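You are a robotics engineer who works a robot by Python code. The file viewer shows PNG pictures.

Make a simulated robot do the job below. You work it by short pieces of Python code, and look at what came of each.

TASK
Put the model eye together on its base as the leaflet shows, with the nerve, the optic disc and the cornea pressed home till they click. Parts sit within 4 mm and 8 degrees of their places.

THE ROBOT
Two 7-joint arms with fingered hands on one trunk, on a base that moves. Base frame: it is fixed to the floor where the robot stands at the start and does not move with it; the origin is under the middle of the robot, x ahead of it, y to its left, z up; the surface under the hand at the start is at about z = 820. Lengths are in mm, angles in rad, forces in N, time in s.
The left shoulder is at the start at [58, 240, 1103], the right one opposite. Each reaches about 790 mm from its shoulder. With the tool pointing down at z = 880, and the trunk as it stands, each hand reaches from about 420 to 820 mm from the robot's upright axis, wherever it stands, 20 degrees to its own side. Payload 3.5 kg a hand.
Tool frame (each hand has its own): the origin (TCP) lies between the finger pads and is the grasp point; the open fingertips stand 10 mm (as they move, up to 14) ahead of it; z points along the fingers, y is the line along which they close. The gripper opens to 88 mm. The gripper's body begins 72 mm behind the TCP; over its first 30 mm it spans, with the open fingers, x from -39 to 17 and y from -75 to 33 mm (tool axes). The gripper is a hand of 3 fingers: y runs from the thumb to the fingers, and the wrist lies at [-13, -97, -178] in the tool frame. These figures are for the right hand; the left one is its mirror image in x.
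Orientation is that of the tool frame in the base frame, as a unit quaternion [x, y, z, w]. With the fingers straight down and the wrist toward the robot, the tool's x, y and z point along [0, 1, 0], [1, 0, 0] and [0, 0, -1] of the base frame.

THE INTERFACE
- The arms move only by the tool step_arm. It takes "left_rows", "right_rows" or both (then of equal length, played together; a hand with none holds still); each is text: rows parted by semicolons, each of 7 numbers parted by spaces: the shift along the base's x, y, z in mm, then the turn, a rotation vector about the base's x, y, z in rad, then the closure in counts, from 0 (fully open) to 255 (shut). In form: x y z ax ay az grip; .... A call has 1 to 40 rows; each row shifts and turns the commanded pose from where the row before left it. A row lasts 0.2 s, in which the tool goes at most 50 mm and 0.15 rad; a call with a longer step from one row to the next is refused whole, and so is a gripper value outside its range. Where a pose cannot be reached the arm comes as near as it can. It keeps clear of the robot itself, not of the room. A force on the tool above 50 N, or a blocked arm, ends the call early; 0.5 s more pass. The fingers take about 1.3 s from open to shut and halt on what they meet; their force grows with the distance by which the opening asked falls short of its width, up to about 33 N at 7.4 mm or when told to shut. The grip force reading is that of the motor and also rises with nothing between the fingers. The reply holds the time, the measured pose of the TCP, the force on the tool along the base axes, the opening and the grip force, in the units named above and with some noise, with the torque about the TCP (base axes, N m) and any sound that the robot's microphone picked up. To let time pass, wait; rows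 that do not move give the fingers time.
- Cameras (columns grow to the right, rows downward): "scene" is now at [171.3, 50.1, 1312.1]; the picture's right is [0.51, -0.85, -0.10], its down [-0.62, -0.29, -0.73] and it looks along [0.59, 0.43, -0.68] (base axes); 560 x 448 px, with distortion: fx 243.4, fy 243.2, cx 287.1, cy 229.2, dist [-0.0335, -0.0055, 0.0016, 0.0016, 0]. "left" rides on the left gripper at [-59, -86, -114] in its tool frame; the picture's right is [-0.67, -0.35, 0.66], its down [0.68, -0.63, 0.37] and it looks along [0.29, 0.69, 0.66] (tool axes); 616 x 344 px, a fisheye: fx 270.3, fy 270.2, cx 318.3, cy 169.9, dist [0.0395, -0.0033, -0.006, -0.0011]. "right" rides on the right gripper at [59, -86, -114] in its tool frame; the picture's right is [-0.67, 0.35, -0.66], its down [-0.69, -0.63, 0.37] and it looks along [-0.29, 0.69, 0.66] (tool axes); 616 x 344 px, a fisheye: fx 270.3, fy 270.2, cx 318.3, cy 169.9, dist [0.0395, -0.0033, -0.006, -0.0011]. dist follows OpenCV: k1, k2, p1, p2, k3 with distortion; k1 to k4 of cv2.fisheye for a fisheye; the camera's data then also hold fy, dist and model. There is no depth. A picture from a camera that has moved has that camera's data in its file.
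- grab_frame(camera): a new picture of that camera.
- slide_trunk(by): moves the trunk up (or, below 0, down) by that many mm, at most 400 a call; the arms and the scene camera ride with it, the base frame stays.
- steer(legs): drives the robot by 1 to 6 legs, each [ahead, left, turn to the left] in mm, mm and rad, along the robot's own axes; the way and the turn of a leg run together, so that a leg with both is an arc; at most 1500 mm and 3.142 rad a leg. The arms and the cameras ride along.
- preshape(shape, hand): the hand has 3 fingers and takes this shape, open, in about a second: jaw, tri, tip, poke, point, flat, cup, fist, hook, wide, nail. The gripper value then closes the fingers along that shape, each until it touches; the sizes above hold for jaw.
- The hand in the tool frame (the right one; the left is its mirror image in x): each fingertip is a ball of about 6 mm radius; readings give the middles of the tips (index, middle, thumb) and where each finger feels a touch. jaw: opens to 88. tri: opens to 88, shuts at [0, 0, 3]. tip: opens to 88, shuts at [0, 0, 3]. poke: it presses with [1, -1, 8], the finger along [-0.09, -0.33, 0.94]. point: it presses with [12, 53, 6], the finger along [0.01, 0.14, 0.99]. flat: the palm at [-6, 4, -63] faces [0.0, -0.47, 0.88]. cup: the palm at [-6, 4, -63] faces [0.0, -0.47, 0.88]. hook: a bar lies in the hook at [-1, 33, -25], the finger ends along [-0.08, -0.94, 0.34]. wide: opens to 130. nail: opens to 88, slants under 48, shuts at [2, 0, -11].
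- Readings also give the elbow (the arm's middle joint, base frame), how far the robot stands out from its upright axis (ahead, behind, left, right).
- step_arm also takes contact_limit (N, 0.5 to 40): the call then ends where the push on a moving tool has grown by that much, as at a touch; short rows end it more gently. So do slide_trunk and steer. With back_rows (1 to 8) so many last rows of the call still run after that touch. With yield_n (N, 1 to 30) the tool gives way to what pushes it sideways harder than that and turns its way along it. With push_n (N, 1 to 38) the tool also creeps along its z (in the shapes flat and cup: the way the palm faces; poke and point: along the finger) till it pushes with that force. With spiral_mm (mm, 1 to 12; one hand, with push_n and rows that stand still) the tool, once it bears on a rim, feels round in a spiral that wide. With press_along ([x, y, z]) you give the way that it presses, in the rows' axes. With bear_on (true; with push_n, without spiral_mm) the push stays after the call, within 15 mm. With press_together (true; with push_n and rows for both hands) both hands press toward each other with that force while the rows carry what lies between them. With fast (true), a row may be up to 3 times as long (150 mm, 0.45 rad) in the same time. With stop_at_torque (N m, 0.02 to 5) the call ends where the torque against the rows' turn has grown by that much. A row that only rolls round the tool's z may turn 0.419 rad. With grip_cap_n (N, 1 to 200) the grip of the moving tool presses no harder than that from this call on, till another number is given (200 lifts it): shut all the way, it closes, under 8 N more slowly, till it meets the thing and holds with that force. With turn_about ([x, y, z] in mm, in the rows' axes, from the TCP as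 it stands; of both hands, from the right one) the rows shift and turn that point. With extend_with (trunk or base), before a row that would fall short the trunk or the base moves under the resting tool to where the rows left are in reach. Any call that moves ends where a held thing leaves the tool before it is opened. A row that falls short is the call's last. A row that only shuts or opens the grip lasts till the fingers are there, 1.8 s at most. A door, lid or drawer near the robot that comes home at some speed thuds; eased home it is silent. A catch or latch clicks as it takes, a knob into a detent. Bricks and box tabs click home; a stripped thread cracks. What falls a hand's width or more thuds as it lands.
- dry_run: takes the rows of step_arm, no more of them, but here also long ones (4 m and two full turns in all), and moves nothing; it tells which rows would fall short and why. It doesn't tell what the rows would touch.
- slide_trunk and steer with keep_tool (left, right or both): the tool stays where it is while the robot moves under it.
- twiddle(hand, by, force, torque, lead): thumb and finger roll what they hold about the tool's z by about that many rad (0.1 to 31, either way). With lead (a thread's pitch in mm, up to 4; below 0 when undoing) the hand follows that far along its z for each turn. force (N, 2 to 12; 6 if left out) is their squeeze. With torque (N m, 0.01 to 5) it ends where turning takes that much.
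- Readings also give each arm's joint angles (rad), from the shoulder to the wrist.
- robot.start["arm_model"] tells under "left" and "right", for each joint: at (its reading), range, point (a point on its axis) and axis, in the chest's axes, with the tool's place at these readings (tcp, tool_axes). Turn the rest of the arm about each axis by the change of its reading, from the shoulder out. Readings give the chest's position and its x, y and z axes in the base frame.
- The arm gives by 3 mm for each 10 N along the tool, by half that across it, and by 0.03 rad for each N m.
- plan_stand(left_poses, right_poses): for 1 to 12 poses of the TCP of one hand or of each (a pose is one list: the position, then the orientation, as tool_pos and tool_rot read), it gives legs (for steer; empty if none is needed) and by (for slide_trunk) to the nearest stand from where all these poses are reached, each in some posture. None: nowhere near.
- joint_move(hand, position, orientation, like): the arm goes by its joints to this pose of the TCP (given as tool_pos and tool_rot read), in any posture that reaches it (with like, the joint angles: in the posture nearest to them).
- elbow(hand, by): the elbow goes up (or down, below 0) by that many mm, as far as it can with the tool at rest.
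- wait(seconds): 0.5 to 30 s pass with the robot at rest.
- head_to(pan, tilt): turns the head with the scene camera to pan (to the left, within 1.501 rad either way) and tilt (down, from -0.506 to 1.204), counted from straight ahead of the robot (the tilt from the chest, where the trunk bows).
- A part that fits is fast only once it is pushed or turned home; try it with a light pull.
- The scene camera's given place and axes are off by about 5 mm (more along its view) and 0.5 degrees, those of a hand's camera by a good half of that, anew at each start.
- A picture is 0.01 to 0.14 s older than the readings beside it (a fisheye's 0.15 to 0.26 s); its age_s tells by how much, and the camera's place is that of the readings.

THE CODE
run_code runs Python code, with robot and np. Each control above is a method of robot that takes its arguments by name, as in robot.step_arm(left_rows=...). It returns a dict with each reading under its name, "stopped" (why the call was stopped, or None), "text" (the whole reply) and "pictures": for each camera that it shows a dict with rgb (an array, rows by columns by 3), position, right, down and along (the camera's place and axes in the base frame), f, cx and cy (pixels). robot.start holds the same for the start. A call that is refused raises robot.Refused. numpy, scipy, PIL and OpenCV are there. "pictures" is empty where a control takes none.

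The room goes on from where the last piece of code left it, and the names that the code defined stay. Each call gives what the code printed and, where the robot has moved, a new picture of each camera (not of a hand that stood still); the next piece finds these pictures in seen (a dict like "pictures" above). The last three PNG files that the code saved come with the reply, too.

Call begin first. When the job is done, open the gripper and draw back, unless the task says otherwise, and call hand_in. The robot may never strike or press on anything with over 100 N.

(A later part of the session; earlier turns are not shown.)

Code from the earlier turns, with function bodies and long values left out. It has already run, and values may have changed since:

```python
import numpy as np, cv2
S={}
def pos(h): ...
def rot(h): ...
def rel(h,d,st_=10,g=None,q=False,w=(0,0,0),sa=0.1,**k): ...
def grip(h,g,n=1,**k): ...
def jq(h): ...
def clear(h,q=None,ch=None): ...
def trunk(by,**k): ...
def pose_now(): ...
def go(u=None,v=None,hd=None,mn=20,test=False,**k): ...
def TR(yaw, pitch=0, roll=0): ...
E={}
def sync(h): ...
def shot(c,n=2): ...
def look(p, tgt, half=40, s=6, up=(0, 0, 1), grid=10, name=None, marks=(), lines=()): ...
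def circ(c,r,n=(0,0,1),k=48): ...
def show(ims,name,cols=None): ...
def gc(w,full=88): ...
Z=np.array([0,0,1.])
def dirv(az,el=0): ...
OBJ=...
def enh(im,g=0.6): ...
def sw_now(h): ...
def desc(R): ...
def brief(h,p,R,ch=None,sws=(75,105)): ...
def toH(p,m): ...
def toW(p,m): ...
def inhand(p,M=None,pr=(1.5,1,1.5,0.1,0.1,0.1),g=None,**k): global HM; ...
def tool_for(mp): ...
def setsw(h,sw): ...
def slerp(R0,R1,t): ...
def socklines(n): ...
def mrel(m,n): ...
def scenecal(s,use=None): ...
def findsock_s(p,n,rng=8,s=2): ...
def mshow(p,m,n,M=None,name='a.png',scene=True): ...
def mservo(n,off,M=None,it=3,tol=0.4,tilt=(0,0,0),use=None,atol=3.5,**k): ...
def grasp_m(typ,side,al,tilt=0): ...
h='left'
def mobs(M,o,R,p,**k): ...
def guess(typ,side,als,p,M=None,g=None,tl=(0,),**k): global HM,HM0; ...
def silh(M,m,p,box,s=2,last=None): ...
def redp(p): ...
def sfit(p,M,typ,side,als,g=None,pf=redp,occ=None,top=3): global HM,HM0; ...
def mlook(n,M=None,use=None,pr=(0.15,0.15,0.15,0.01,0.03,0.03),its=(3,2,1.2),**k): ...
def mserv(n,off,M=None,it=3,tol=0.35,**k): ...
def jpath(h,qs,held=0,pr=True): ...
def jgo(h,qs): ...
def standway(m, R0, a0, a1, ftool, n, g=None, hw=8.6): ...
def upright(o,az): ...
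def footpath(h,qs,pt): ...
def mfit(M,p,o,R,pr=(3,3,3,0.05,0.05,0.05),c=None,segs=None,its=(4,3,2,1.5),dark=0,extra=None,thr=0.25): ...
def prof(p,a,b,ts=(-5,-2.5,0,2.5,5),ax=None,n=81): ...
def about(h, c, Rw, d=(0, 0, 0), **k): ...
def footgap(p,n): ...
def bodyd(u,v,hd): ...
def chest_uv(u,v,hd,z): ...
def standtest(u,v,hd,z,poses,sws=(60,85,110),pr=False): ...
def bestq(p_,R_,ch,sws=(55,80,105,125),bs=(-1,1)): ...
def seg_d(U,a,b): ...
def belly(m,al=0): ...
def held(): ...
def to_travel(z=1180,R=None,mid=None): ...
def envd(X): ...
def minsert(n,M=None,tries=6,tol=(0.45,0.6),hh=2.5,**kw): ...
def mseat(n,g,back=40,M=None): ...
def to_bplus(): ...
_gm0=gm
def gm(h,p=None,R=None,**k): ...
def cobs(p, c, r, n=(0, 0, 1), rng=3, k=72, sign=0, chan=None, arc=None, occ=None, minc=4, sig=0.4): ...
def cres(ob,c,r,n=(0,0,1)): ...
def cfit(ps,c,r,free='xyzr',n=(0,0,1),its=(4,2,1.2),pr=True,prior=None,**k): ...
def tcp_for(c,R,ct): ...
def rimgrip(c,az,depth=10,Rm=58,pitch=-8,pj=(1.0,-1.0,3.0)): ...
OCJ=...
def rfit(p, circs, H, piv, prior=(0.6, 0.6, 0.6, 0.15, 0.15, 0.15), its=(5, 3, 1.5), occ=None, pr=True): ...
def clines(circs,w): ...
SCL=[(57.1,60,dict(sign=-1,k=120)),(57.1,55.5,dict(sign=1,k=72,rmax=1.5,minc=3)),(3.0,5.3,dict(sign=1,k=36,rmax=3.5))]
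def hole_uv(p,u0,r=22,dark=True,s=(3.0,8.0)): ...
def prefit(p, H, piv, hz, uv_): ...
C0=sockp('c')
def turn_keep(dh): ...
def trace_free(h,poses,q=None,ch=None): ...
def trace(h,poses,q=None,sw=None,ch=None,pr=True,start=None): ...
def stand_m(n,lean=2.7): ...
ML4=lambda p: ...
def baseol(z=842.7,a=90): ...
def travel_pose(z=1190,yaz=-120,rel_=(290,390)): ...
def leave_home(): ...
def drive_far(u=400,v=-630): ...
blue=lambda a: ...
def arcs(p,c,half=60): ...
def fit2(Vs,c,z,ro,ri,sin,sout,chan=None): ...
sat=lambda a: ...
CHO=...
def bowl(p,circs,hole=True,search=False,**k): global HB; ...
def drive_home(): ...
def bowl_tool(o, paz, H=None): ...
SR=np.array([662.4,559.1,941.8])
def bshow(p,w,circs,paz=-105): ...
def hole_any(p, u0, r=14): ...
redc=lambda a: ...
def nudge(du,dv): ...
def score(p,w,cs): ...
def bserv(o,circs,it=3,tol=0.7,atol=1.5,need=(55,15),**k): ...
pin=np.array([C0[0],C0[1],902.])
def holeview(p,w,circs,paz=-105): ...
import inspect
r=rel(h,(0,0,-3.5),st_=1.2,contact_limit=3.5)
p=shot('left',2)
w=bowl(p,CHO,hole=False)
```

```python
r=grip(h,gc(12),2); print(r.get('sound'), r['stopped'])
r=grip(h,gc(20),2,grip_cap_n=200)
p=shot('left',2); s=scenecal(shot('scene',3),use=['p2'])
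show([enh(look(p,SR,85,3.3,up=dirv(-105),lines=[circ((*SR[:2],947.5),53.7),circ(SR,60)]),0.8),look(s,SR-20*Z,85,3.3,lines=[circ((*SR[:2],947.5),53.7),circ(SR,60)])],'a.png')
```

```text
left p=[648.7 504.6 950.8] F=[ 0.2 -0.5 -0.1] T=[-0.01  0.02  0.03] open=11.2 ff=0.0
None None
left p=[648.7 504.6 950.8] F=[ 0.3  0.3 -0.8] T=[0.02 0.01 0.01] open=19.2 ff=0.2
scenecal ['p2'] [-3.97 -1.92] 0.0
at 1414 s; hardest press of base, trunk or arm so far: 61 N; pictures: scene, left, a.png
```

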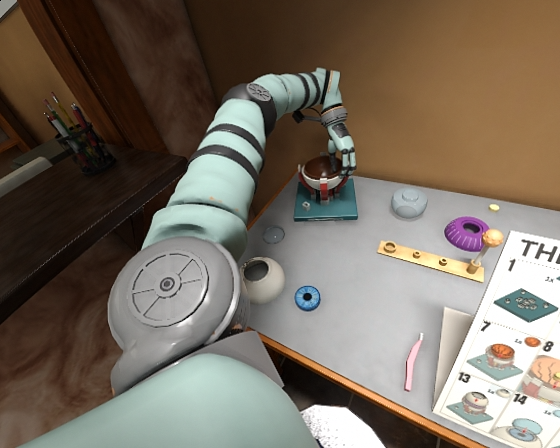

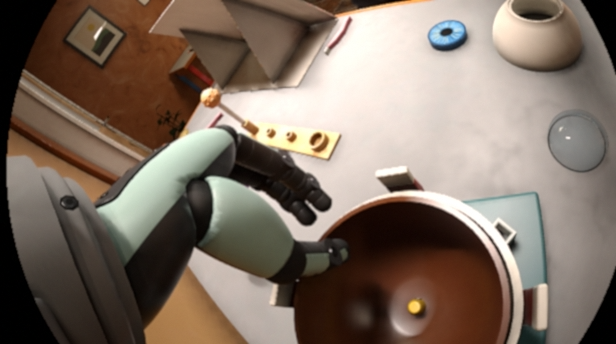

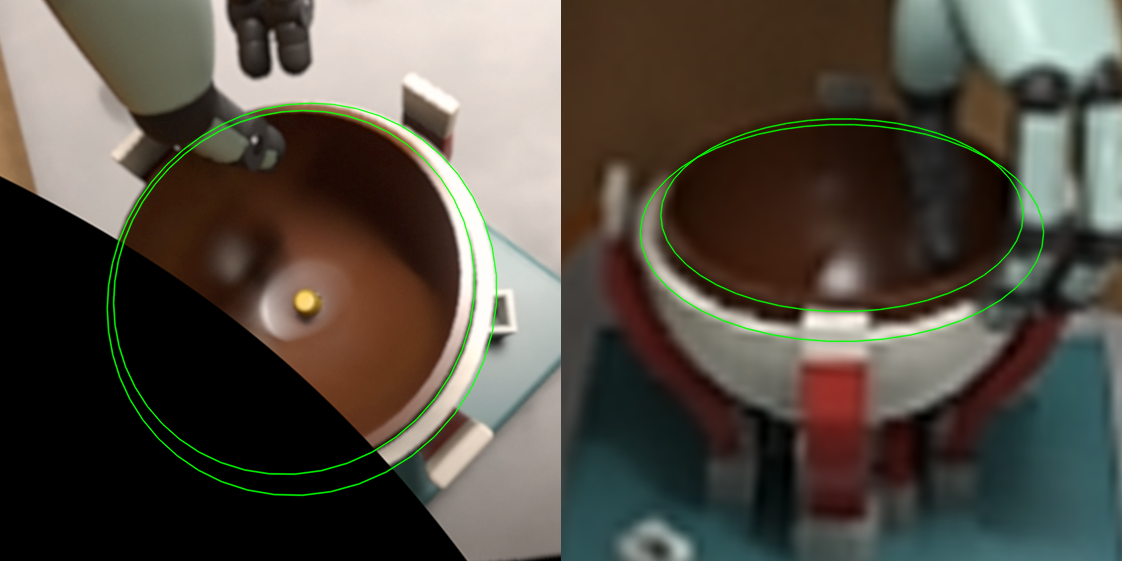

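```python
R=E[h][1]; print(R.round(2))
rel(h,-R[:,2]*25,st_=8,contact_limit=5); pa=shot('left',2)
gm(h,pos(h)+np.array([0,0,25.]),R); pb=shot('left',2)
s=scenecal(shot('scene',3),use=['p2'])
for V in (pa,pb):
    for (z,r,sg) in ((947.5,53.7,1),(947.5,50.5,1),(941.8,60,-1)):
        try: print(cfit([V],(*SR[:2],z),r,free='xyz',sign=sg,occ=OCJ,k=120,its=(2,1.3),minc=2))
        except Exception as e: print('err',e)
L=[circ((*SR[:2],947.5),53.7),circ((*SR[:2],947.5),50.5),circ(SR,60)]
show([enh(look(pb,SR,70,5,up=dirv(-105)),0.8),enh(look(pb,SR,70,5,up=dirv(-105),lines=L),0.8),enh(look(s,SR-10*Z,75,4.5),0.7)],'a.png')
```

```text
[[ 0.9  -0.41 -0.1 ]
 [-0.41 -0.91  0.06]
 [-0.11 -0.01 -0.99]]
left p=[650.5 504.4 976. ] F=[0.8 0.4 1.3] T=[0.03 0.01 0.02] open=19.2 ff=0.0
err 4.0 mm 0.3 deg q [ 1.83  1.34 -2.05  0.72 -1.22  2.25  0.4 ] sw 126 ('bwall', 54) left p=[648.5 501.  999.6] F=[-0.2 -0.3 -0.4] T=[ 0.03 -0.01  0.02] open=19.2 ff=0.1
scenecal ['p2'] [-4.04 -1.78] 0.0
cfit c [662.43 560.32 951.32] r 53.70 tilt [0. 0.] n 62 med 0.06
(array([662.43, 560.32, 951.32]), np.float64(53.7), array([0., 0., 1.]))
cfit c [662.88 559.26 951.3 ] r 50.50 tilt [0. 0.] n 60 med 0.04
(array([662.88, 559.26, 951.3 ]), np.float64(50.5), array([0., 0., 1.]))
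cfit c [662.61 559.03 941.47] r 60.00 tilt [0. 0.] n 57 med 0.09
(array([662.61, 559.03, 941.47]), np.float64(60.0), array([0., 0., 1.]))
cfit c [662.88 559.22 951.94] r 53.70 tilt [0. 0.] n 75 med 0.09
(array([662.88, 559.22, 951.94]), np.float64(53.7), array([0., 0., 1.]))
cfit c [663.47 558.08 951.42] r 50.50 tilt [0. 0.] n 53 med 0.02
(array([663.47, 558.08, 951.42]), np.float64(50.5), array([0., 0., 1.]))
cfit c [663.39 558.09 942.22] r 60.00 tilt [0. 0.] n 59 med 0.14
(array([663.39, 558.09, 942.22]), np.float64(60.0), array([0., 0., 1.]))
at 1417 s; hardest press of base, trunk or arm so far: 61 N; pictures: scene, left
```

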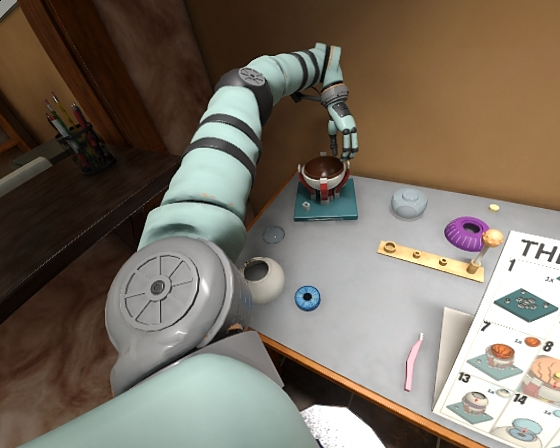

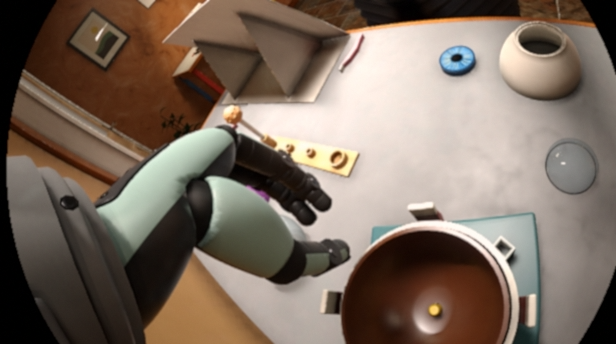

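View a.png

```text
The path a.png is not an absolute path, it should start with `/`. Maybe you meant /a.png?
```

```python
import os; print(os.getcwd())
L=[circ((*SR[:2],951.4),53.7),circ((*SR[:2],951.4),50.5),circ(SR,60)]
print(cfit([pa,pb],(*SR[:2],951.4),53.7,free='xyzab',sign=1,occ=OCJ,k=120,its=(2,1.3),minc=2))
show([enh(look(pb,SR,70,4,up=dirv(-105)),0.8),enh(look(pb,SR,70,4,up=dirv(-105),lines=L),0.8),enh(look(s,SR-10*Z,75,4,lines=L[:1]),0.7)],'b.png')
```

```text
/workdir/runs/start0
cfit c [662.05 559.07 950.25] r 53.70 tilt [-2.77  0.74] n 132 med 0.26
(array([662.05, 559.07, 950.25]), np.float64(53.7), array([-0.05,  0.01,  1.  ]))
at 1417 s; hardest press of base, trunk or arm so far: 61 N; pictures: b.png
```

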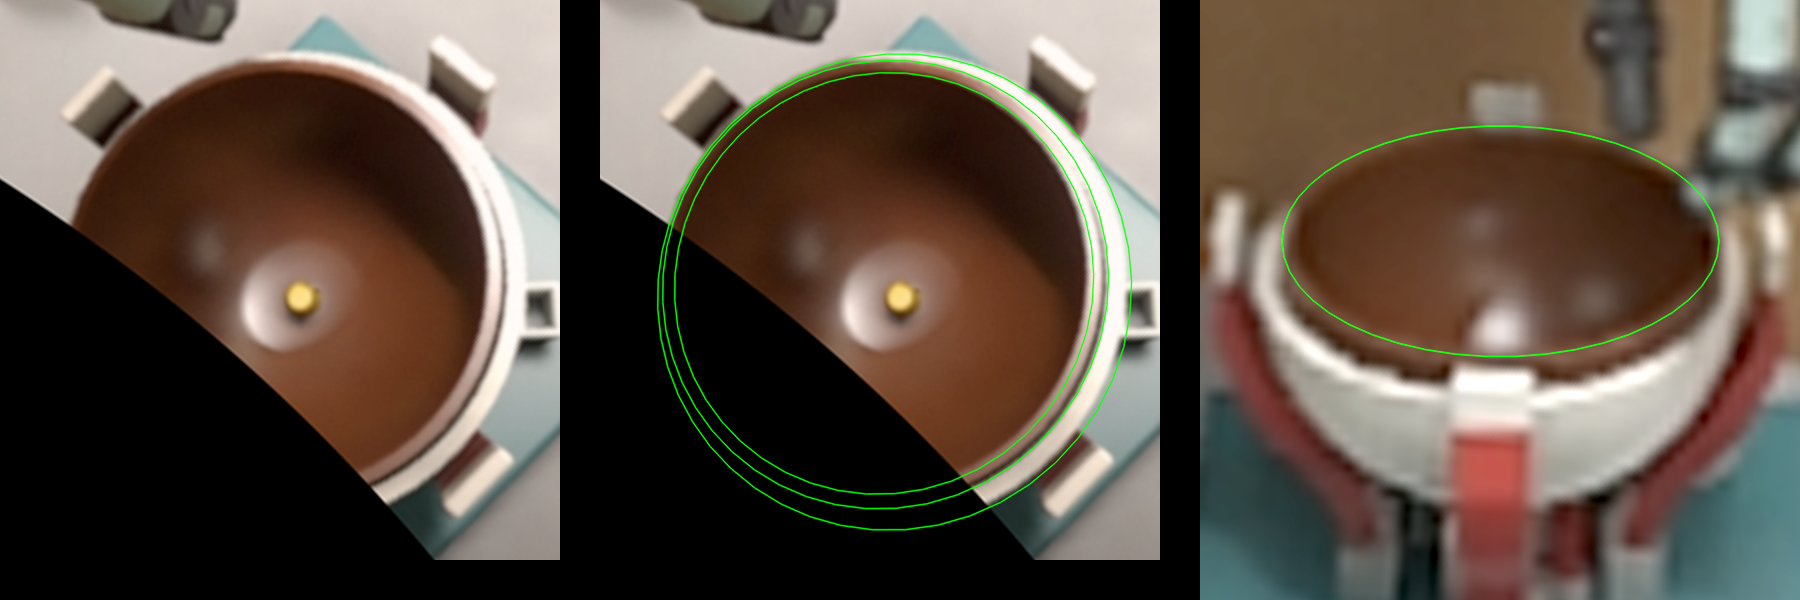

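```python
import glob
fs=sorted(glob.glob('*.png'),key=os.path.getmtime); print(len(fs),[f for f in fs if not f[0].isdigit()][:150])
def ispic(v): return isinstance(v,dict) and 'rgb' in v
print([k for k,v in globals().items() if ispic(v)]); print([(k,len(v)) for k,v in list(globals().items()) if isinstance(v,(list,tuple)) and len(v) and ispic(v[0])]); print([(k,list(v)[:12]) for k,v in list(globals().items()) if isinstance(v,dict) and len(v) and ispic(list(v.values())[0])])
```

```text
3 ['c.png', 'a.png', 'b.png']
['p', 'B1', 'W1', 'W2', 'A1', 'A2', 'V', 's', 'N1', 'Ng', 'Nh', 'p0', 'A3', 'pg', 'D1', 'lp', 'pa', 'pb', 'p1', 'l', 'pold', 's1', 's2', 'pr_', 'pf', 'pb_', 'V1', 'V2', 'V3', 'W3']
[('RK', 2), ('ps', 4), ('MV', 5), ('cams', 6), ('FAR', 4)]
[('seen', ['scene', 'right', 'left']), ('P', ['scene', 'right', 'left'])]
at 1417 s; hardest press of base, trunk or arm so far: 61 N; pictures: none, as the robot has not moved
```

```python
r=robot.head_to(pan=0.15,tilt=0.65); s3=shot('scene',4)
from PIL import Image
im=Image.fromarray(s3['rgb'].astype(np.uint8)); im.resize((1680,1344),Image.BICUBIC).save('a.png')
show([np.array(Image.fromarray(globals()[k]['rgb'].astype(np.uint8)).resize((560,380))) for k in ['lp','pr_','l','pf','s1','s2']],'b.png',cols=3)
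```

```text
at 1419 s; hardest press of base, trunk or arm so far: 61 N; pictures: scene, a.png, b.png
```

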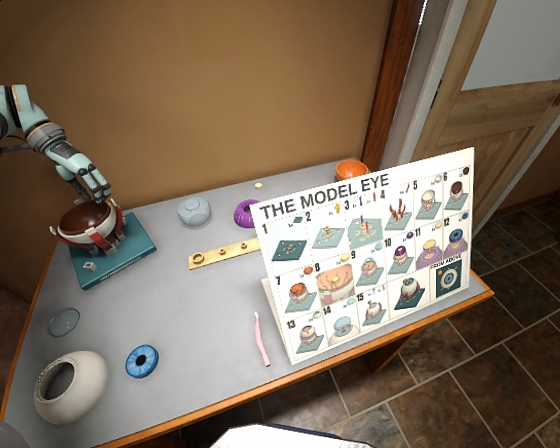

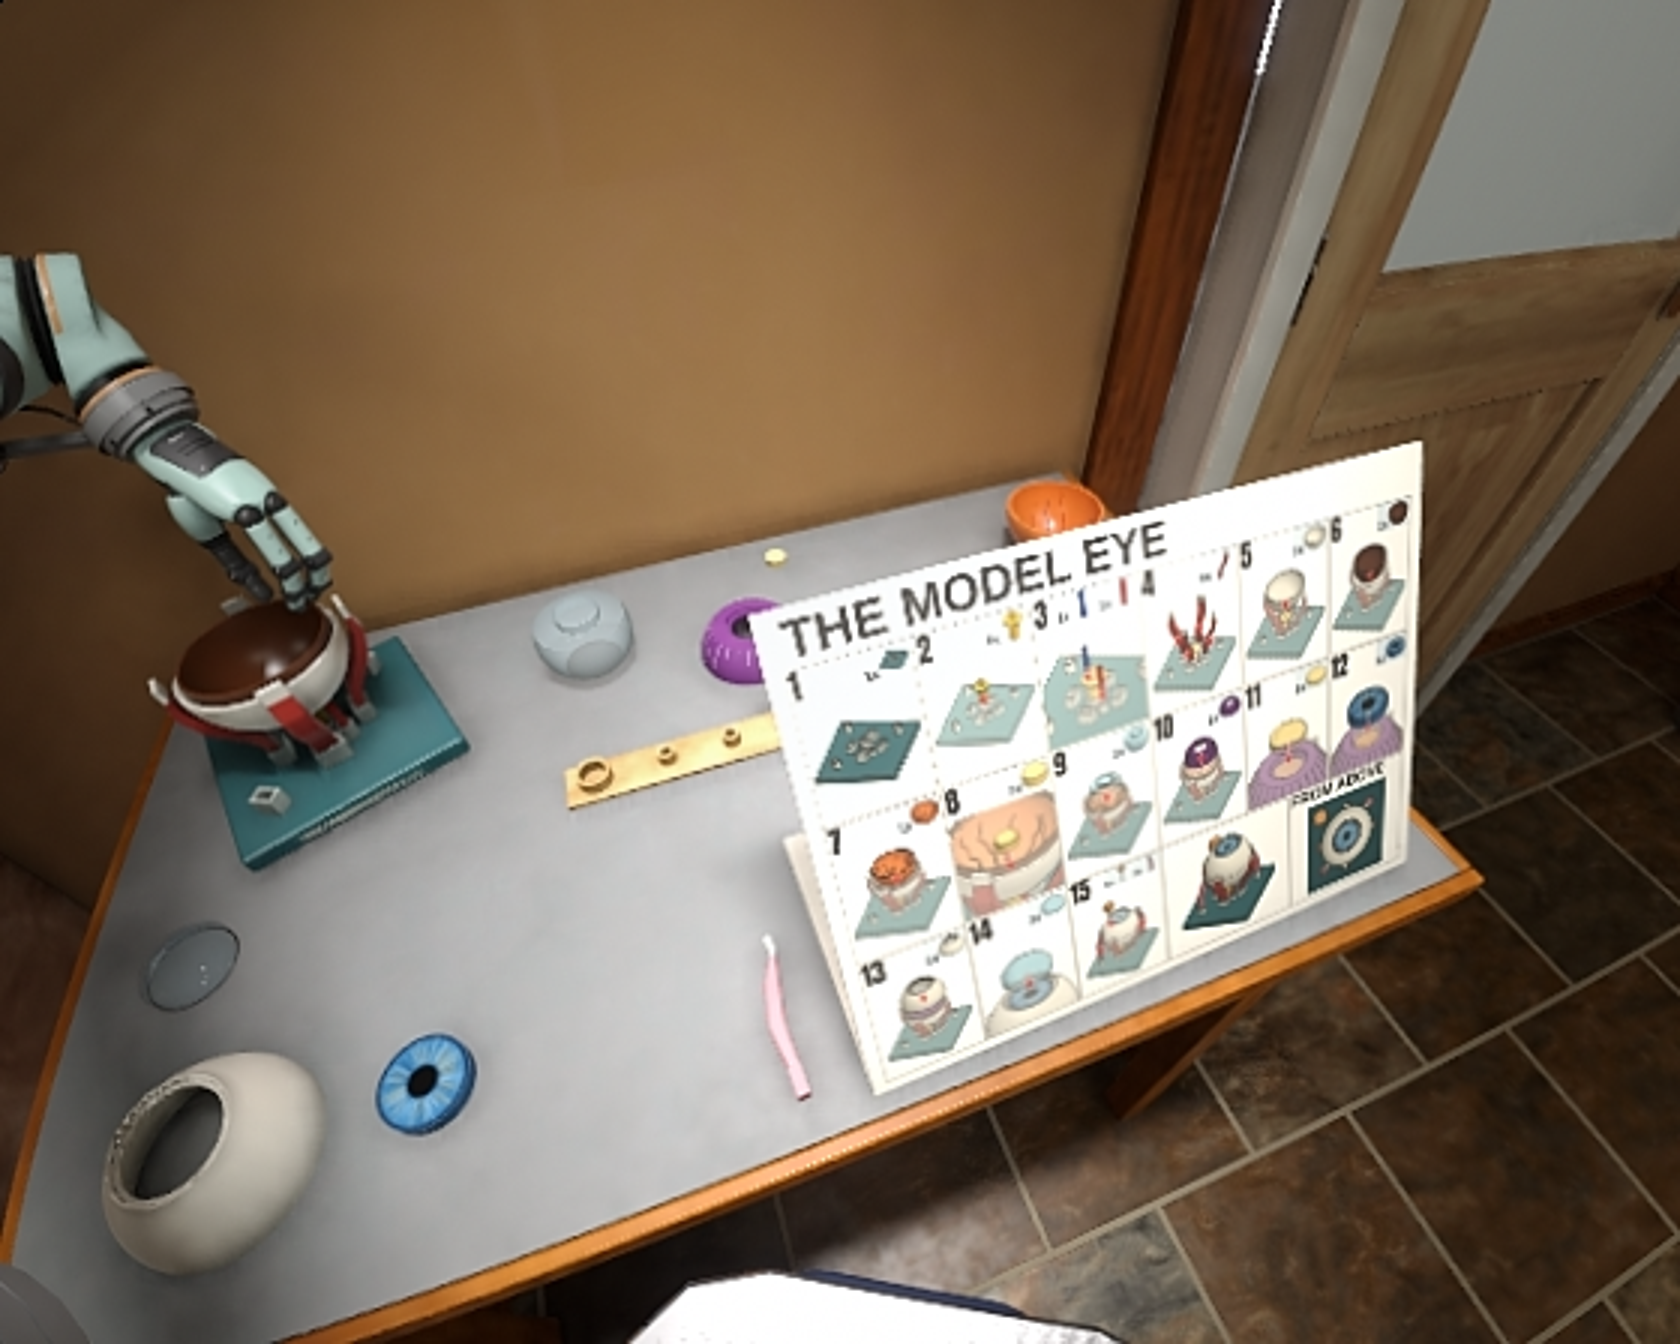

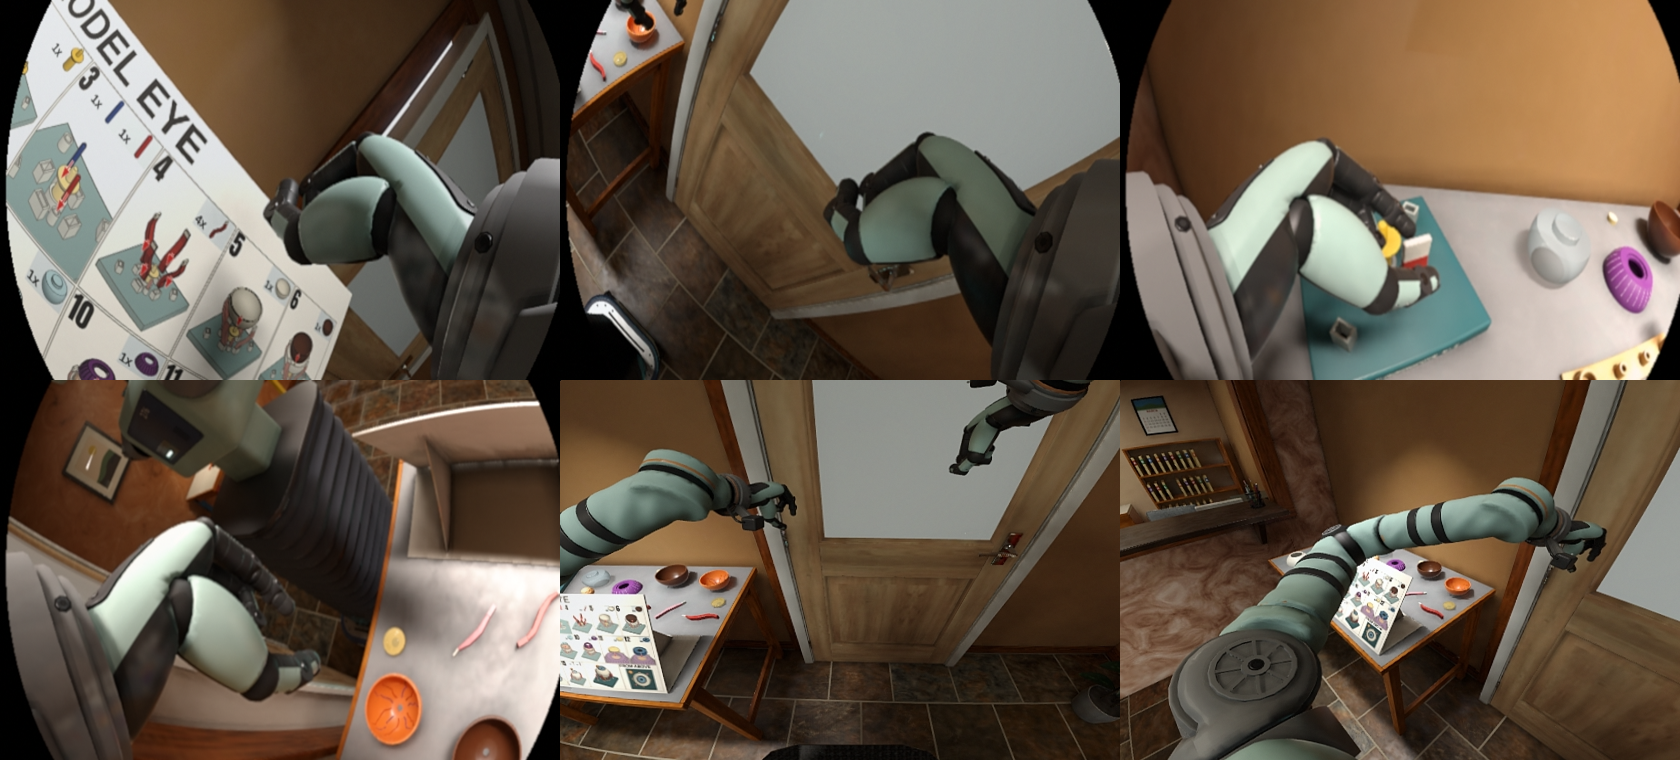

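```python
robot.head_to(pan=1.0,tilt=0.7)
CR=np.array([662.5,559.1,951.0])
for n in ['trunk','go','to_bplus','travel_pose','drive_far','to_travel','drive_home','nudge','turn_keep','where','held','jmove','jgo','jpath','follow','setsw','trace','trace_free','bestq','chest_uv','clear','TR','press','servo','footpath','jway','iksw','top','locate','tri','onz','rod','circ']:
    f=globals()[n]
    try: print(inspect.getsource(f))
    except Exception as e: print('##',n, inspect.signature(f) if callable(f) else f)
print(OBJ)
```

```text
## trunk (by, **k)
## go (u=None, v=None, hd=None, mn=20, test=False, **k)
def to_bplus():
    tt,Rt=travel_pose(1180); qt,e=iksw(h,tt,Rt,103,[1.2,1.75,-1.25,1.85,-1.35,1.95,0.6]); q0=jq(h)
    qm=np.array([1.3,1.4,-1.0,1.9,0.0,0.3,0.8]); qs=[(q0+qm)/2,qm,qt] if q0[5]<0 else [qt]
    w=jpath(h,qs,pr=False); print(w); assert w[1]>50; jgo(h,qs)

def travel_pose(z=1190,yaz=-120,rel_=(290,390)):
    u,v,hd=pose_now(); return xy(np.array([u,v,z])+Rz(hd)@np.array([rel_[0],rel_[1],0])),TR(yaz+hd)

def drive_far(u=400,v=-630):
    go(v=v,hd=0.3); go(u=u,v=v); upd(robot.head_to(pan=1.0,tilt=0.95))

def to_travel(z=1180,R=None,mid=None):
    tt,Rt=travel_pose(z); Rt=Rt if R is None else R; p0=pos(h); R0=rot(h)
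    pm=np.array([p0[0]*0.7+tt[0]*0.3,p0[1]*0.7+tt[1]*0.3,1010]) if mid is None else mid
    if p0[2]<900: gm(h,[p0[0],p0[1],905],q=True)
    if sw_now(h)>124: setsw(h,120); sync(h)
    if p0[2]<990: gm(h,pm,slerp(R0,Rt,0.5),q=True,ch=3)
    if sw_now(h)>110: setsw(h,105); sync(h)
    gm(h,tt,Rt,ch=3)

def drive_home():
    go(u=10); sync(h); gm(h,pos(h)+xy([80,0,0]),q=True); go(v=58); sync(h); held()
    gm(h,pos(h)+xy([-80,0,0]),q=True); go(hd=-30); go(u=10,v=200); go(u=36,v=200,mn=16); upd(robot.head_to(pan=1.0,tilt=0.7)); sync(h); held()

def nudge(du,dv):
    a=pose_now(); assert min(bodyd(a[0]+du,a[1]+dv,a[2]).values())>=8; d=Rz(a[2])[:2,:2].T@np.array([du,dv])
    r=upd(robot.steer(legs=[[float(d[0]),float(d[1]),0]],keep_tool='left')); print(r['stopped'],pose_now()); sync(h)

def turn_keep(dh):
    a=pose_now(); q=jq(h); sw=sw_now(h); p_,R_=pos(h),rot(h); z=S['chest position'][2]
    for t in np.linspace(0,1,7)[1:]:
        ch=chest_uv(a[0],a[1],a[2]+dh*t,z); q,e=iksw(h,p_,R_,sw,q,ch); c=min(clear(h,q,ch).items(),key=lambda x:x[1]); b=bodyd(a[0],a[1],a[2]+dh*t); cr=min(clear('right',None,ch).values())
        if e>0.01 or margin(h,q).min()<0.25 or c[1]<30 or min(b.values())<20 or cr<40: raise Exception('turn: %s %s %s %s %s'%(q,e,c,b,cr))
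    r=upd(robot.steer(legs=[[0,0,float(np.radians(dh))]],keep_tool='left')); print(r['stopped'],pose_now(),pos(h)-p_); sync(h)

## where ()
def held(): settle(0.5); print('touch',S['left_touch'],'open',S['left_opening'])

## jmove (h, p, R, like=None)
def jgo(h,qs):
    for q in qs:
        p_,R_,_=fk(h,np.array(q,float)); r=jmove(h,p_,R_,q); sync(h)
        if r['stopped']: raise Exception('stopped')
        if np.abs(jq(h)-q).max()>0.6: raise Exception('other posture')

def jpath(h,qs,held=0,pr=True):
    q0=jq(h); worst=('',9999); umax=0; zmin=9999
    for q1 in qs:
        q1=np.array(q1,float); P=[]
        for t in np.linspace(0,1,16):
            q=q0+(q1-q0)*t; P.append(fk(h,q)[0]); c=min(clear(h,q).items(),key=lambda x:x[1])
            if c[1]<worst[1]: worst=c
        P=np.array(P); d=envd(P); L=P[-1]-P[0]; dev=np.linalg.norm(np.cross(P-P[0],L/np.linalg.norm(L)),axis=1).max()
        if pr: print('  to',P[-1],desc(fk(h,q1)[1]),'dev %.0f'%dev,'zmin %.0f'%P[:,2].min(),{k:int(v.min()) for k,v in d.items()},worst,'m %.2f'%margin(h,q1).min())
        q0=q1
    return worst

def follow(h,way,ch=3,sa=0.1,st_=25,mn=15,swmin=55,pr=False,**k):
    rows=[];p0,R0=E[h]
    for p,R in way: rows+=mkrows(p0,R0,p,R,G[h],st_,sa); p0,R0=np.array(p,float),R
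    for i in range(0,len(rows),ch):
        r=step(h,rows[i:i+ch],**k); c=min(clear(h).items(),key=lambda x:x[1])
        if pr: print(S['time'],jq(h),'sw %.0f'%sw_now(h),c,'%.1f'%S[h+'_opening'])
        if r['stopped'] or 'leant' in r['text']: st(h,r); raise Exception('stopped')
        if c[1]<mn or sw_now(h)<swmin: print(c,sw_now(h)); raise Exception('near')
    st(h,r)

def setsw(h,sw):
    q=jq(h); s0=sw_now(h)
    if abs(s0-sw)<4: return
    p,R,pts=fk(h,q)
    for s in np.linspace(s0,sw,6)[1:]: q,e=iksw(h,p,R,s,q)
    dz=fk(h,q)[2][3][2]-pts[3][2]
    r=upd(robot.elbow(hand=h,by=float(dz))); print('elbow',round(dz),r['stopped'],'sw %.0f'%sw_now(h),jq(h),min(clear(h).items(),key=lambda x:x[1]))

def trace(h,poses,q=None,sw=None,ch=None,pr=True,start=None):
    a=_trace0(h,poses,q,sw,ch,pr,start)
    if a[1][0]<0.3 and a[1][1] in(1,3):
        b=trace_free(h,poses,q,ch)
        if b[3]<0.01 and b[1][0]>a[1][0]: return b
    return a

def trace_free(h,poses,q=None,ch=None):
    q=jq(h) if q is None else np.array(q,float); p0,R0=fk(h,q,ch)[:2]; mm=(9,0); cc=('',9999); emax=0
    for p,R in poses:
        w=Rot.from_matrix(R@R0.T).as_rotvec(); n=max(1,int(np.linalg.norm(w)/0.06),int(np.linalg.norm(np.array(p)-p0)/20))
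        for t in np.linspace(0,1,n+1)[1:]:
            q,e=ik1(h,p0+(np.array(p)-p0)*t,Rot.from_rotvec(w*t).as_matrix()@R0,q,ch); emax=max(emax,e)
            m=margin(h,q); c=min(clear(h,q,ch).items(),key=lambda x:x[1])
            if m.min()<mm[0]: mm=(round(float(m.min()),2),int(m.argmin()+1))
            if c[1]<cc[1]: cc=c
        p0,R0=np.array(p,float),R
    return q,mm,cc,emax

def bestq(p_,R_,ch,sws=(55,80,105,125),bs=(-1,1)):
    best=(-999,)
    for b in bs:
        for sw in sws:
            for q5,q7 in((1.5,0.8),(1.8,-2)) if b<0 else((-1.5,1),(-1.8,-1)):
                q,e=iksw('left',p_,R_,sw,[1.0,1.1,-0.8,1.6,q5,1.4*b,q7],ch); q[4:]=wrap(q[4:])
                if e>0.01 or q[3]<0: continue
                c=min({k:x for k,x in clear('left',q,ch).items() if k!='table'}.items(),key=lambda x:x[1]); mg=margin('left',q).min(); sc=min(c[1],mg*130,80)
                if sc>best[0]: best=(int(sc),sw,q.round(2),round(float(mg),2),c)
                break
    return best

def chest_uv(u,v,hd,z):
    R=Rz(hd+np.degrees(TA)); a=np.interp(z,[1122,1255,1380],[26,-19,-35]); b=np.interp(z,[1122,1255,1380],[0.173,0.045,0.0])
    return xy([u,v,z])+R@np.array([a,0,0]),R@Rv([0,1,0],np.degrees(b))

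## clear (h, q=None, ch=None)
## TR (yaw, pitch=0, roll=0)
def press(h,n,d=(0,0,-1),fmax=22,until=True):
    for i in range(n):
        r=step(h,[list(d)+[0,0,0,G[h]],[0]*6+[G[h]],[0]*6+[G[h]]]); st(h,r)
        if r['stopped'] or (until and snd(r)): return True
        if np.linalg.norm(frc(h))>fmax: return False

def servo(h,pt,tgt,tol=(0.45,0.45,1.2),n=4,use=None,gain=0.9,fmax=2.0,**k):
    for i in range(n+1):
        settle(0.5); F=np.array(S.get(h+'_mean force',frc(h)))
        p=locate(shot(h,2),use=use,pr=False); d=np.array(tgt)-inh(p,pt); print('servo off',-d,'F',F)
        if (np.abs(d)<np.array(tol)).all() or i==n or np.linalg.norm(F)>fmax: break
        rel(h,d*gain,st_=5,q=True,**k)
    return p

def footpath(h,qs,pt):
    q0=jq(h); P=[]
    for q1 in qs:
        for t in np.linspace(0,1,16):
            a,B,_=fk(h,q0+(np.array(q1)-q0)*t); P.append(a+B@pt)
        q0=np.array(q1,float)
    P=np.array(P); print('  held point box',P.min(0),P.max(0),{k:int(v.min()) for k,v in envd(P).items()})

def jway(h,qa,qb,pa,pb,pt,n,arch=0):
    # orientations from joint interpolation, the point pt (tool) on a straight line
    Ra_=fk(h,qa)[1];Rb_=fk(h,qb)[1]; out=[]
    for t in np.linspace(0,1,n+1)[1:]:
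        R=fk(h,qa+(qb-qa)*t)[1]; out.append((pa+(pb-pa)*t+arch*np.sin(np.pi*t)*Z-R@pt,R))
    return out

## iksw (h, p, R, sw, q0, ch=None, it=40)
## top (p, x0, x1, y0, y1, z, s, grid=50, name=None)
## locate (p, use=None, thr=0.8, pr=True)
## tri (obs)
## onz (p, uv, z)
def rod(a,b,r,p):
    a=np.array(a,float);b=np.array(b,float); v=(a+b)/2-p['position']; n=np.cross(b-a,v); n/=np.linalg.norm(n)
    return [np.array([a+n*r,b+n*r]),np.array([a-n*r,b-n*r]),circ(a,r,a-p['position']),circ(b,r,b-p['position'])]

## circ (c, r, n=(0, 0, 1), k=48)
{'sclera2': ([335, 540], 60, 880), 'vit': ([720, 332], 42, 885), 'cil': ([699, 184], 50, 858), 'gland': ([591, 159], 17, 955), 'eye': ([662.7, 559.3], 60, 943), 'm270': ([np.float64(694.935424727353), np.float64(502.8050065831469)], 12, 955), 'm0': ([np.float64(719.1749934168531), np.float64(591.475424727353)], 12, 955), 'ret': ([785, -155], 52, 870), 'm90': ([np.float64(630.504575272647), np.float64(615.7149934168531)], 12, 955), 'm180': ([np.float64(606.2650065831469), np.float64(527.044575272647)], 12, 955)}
at 1421 s; hardest press of base, trunk or arm so far: 61 N; pictures: scene
```

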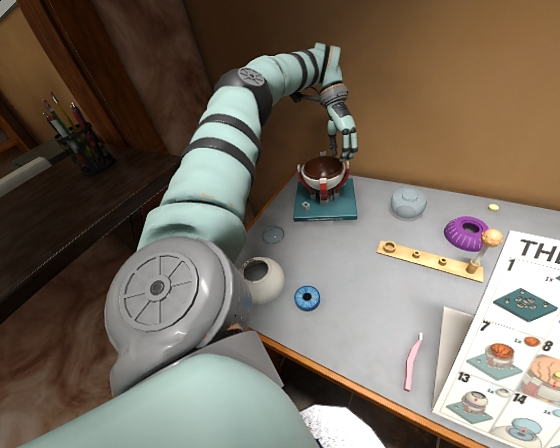

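```python
OBJ['eye']=([662.7,559.3],60,952)
print(pose_now(), S['chest position'], travel_pose(1100)[0], desc(rot(h)))
tt,Rt=travel_pose(1080,-100)
print(trace(h,[(pos(h)+np.array([-60,-30,25]),rot(h)),(tt,Rt)],sw=118))
```

```text
[ 43.01 213.5  -29.62] [33.6, 209.7, 1114.3] [ 417.9   480.44 1100.  ] y az -114 z az 149 el -83
    [ 2.1   1.57 -2.15  1.24 -1.13  1.96  0.78] (0.42, 3) ('bwall', 113) e 0.000
    [ 3.87  1.55 -3.81  1.9  -1.    1.85  0.69] (-1.24, 3) ('bwall', 113) e 0.001
(array([ 2.26,  2.14, -1.83,  1.97, -1.42,  2.21,  0.87]), (0.43, 2), ('ledge', 61), np.float64(0.00026112900736823035))
at 1421 s; hardest press of base, trunk or arm so far: 61 N; pictures: none, as the robot has not moved
```

```python
setsw(h,118); sync(h)
gm(h,pos(h)+np.array([-50,-25,20]),rot(h))
trunk(1300-S['chest position'][2]); sync(h); print(pos(h),jq(h),sw_now(h),clear(h))
go(u=10,v=58,mn=15); sync(h); print(pos(h),jq(h),sw_now(h),clear(h))
tt,Rt=travel_pose(1200); print(tt,trace(h,[(tt,Rt)],sw=105))
```

```text
elbow -10 None sw 124 [ 1.82  1.35 -2.01  0.73 -1.25  2.26  0.41] ('bwall', 55)
err 1.3 mm 0.2 deg q [ 1.87  1.58 -1.83  1.2  -1.26  2.03  0.8 ] sw 111 ('bwall', 107) left p=[ 598.4  477.2 1021.8] F=[ 0.2  0.  -0.2] T=[-0.01  0.01  0.  ] open=19.3 ff=0.0
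trunk None [-12.0, 227.7, 1300.8] [0.0182, -0.0056, 0.9998] [-377.0, 78.0]
[ 598.   478.2 1203.3] [ 1.5   1.32 -1.53  0.86 -1.49  2.24  0.65] 104.79652285752961 {'ledge': 283, 'lwall': 354, 'bwall': 106, 'door': 789, 'leaf': 385, 'easel': 475, 'table': 442, 'sclera2': 397, 'vit': 414, 'cil': 494, 'gland': 449, 'eye': 321, 'm270': 321, 'm0': 333, 'ret': 727, 'm90': 330, 'm180': 318}
way [ 10.    58.   -29.62] {'col': 17}
at [ 14.45  56.74 -29.45]
[ 589.6  315.7 1205.4] [ 1.51  1.32 -1.53  0.86 -1.49  2.24  0.65] 104.816960954794 {'ledge': 384, 'lwall': 513, 'bwall': 135, 'door': 639, 'leaf': 294, 'easel': 381, 'table': 449, 'sclera2': 429, 'vit': 393, 'cil': 434, 'gland': 359, 'eye': 356, 'm270': 354, 'm0': 399, 'ret': 608, 'm90': 398, 'm180': 359}
    [ 1.48  1.81 -1.49  1.83 -1.41  2.09  0.48] (0.69, 4) ('bwall', 164) e 0.001
[ 413.41  322.37 1200.  ] (array([ 1.48,  1.81, -1.49,  1.83, -1.41,  2.09,  0.48]), (0.69, 4), ('bwall', 164), np.float64(0.0007293695212067698))
at 1428 s; hardest press of base, trunk or arm so far: 61 N; pictures: scene, right, left
```

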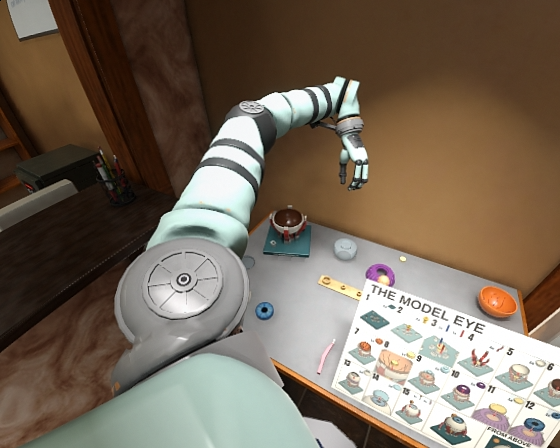

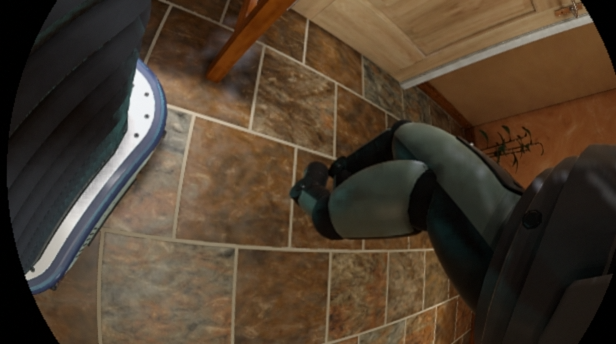

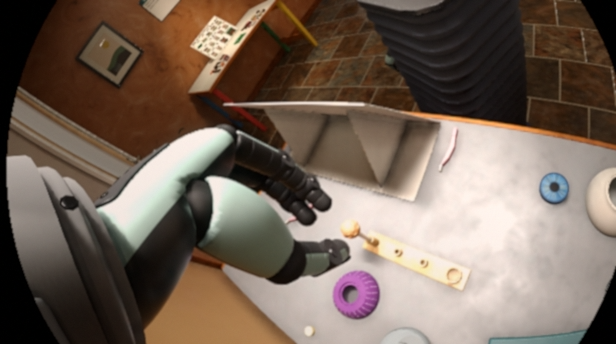

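```python
gm(h,tt,Rt,ch=3); go(hd=0.3); sync(h); drive_far(); sync(h); print(pose_now(),pos(h),jq(h),sw_now(h),clear(h))
```

```text
err 3.1 mm 0.2 deg q [ 1.42  1.82 -1.42  1.84 -1.41  2.1   0.49] sw 104 ('leaf', 234) left p=[ 412.9  325.3 1199.2] F=[-0.4 -0.1 -0.3] T=[ 0.01 -0.01  0.  ] open=19.3 ff=0.1
way [14.48 56.94  0.3 ] {'col': 41}
at [12.84 54.87  0.57]
way [  12.84 -630.      0.3 ] {'col': 69, 'legs': 56}
at [  10.85 -619.62    0.4 ]
way [ 400.  -630.     0.4] {'lbwall': 73, 'legs': 29}
at [ 403.86 -627.46    0.17]
[ 403.66 -627.43    0.29] [ 717.1 -121.9 1199.5] [ 1.42  1.82 -1.42  1.84 -1.41  2.1   0.49] 104.2384424882262 {'ledge': 792, 'lwall': 976, 'bwall': 70, 'door': 194, 'leaf': 170, 'easel': 253, 'table': 427, 'sclera2': 694, 'vit': 500, 'cil': 456, 'gland': 382, 'eye': 601, 'm270': 591, 'm0': 664, 'ret': 398, 'm90': 689, 'm180': 618}
at 1441 s; hardest press of base, trunk or arm so far: 61 N; pictures: scene, right, left
```

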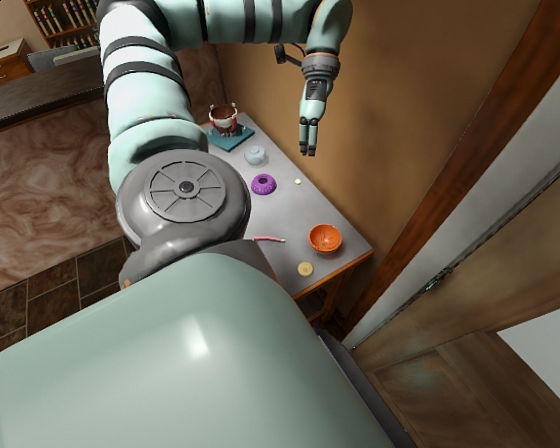

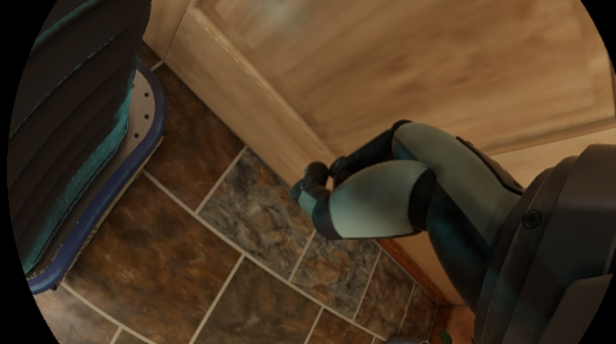

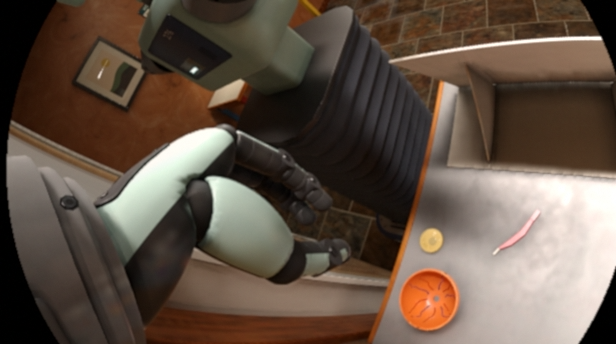

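```python
RC=np.array([782.7,-152.5,822.7+50.5])
for az in (-150,-135,-120,-105,-90,-75):
    R=TR(az,0); t=RC-5*Z
    for sw in (105,120):
        a=trace(h,[(t+150*Z,R),(t,R)],sw=sw,pr=False); q=a[0]; c=sorted({k:v for k,v in clear(h,q).items() if k not in('ret','table')}.items(),key=lambda x:x[1])[:2]
        print(az,sw,q,a[1],a[2],c,'%.3f'%a[3])
print(S['left_fingertips'])
```

```text
-150 105 [ 0.85  1.01 -1.35  1.24 -1.84  1.8   0.08] (0.7, 4) ('bwall', -18) [('bwall', -18), ('leaf', 108)] 0.001
-150 120 [ 1.    1.02 -1.61  1.25 -1.61  1.65  0.1 ] (0.68, 4) ('bwall', -18) [('bwall', -18), ('door', 110)] 0.000
-135 105 [ 0.8   1.05 -1.3   1.25 -1.7   1.7   0.28] (0.69, 4) ('bwall', -8) [('bwall', -8), ('leaf', 104)] 0.001
-135 120 [ 0.96  1.07 -1.59  1.25 -1.45  1.54  0.28] (0.68, 4) ('bwall', -8) [('bwall', -8), ('leaf', 124)] 0.000
-120 105 [ 0.74  1.1  -1.24  1.27 -1.56  1.56  0.5 ] (0.69, 4) ('bwall', 7) [('bwall', 7), ('leaf', 97)] 0.001
-120 120 [ 0.93  1.12 -1.57  1.28 -1.29  1.4   0.48] (0.67, 4) ('bwall', 7) [('bwall', 7), ('leaf', 122)] 0.000
-105 105 [ 0.66  1.15 -1.17  1.33 -1.45  1.4   0.73] (0.68, 4) ('bwall', 27) [('bwall', 27), ('leaf', 89)] 0.001
-105 120 [ 0.89  1.19 -1.57  1.33 -1.14  1.22  0.68] (0.67, 4) ('bwall', 27) [('bwall', 27), ('leaf', 122)] 0.000
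-90 105 [ 0.57  1.2  -1.1   1.41 -1.36  1.21  0.98] (0.68, 4) ('bwall', 51) [('bwall', 51), ('leaf', 76)] 0.001
-90 120 [ 0.86  1.25 -1.57  1.41 -0.99  1.02  0.88] (0.67, 4) ('bwall', 51) [('bwall', 51), ('leaf', 122)] 0.000
-75 105 [ 0.46  1.25 -1.01  1.5  -1.31  1.    1.26] (0.67, 4) ('leaf', 65) [('leaf', 65), ('bwall', 76)] 0.002
-75 120 [ 0.82  1.31 -1.57  1.5  -0.85  0.79  1.09] (0.66, 4) ('ret', 66) [('bwall', 76), ('leaf', 123)] 0.002
[[-4.7, 16.1, 3.3], [9.0, 16.3, 3.0], [0.7, -16.3, 2.8]]
at 1441 s; hardest press of base, trunk or arm so far: 61 N; pictures: none, as the robot has not moved
```

```python
setsw(h,118); sync(h)
R=TR(-88,0); gm(h,RC+np.array([0,0,70]),R,g=gc(62),ch=3)
grip(h,gc(62),2); print(S['left_fingertips'])
Va=shot('left',2); s=shot('scene',3)
show([look(Va,RC,70,4,up=dirv(-88),lines=[circ(RC,50),circ(RC,46.5)]),look(s,RC+60*Z,100,3.5,lines=[circ(RC,50)])],'a.png')
```

```text
elbow 55 None sw 113 [ 2.37  1.75 -2.5   1.82 -1.29  1.96  0.45] ('bwall', 71)
err 3.4 mm 0.3 deg q [ 1.32  1.39 -2.06  1.64 -0.69  0.9   0.87] sw 134 ('bwall', 57) left p=[ 783.7 -155.7  943.1] F=[ 0.5 -0.6  0.3] T=[ 0.02 -0.01  0.  ] open=62.9 ff=0.0
left p=[ 783.7 -155.7  943.1] F=[-0.6 -0.2 -0.3] T=[ 0.01 -0.02  0.  ] open=62.9 ff=0.0
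[[-4.8, 37.0, 3.1], [9.0, 36.4, 2.5], [-0.4, -38.5, 3.1]]
at 1448 s; hardest press of base, trunk or arm so far: 61 N; pictures: scene, left, a.png
```

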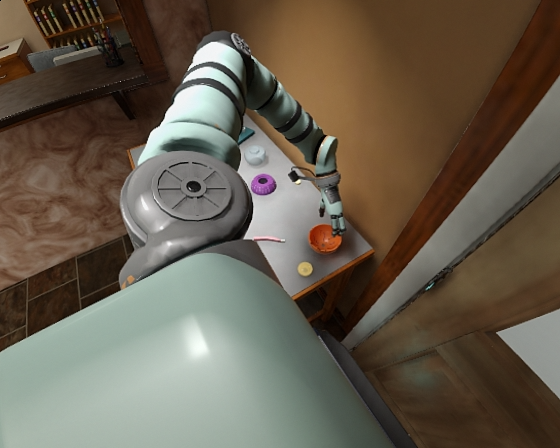

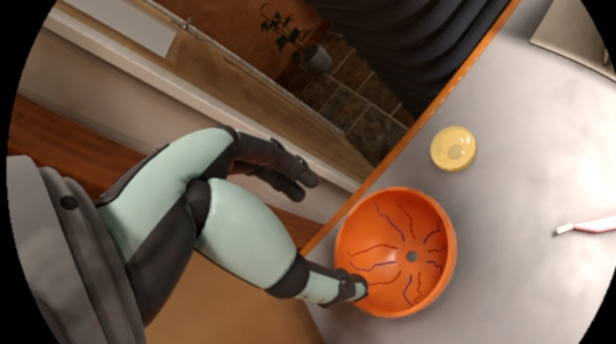

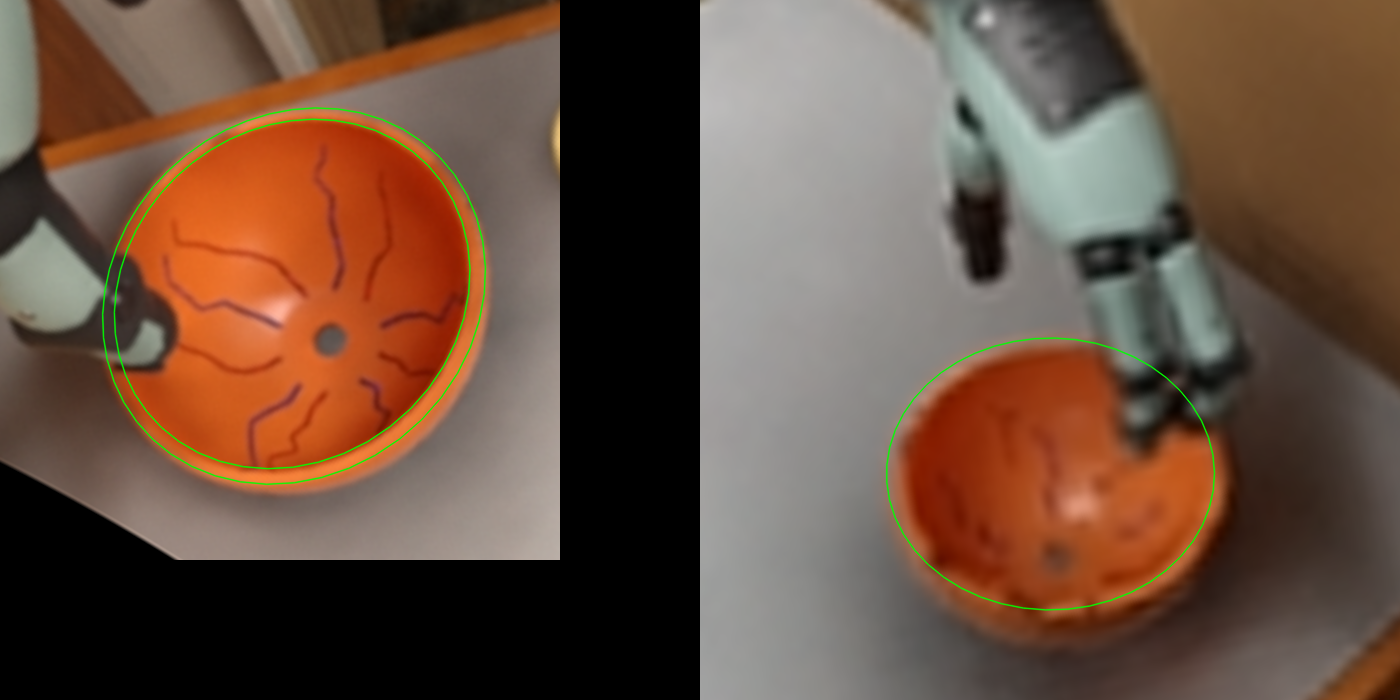

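```python
sat=lambda im: im[...,0].astype(float)-im[...,2]
c1,_,_=cfit([Va],RC,50,free='xyz',sign=-1,chan=sat,k=120,its=(4,2,1.3),occ=OCJ)
c2,_,_=cfit([Va],c1,50,free='xy',sign=-1,chan=sat,k=120,its=(2,1.3),occ=OCJ)
c3,_,_=cfit([Va],c1,46.5,free='xyz',sign=1,k=120,its=(2,1.3),occ=OCJ,minc=2)
c4,_,_=cfit([Va],[*c1[:2],826],5.3,free='xyr',sign=1,chan=sat,k=36,its=(4,2,1.3))
show([look(Va,RC,70,5,up=dirv(-88),lines=[circ(c1,50),circ(c3,46.5),circ(c4,5.3)])],'b.png')
```

```text
cfit c [ 782.66 -151.53  873.1 ] r 50.00 tilt [0. 0.] n 77 med 0.20
cfit c [ 782.69 -151.58  873.1 ] r 50.00 tilt [0. 0.] n 75 med 0.21
cfit c [ 782.84 -151.52  874.61] r 46.50 tilt [0. 0.] n 87 med 0.10
cfit c [ 782.55 -151.5   826.  ] r 4.88 tilt [0. 0.] n 36 med 0.10
at 1448 s; hardest press of base, trunk or arm so far: 61 N; pictures: b.png
```

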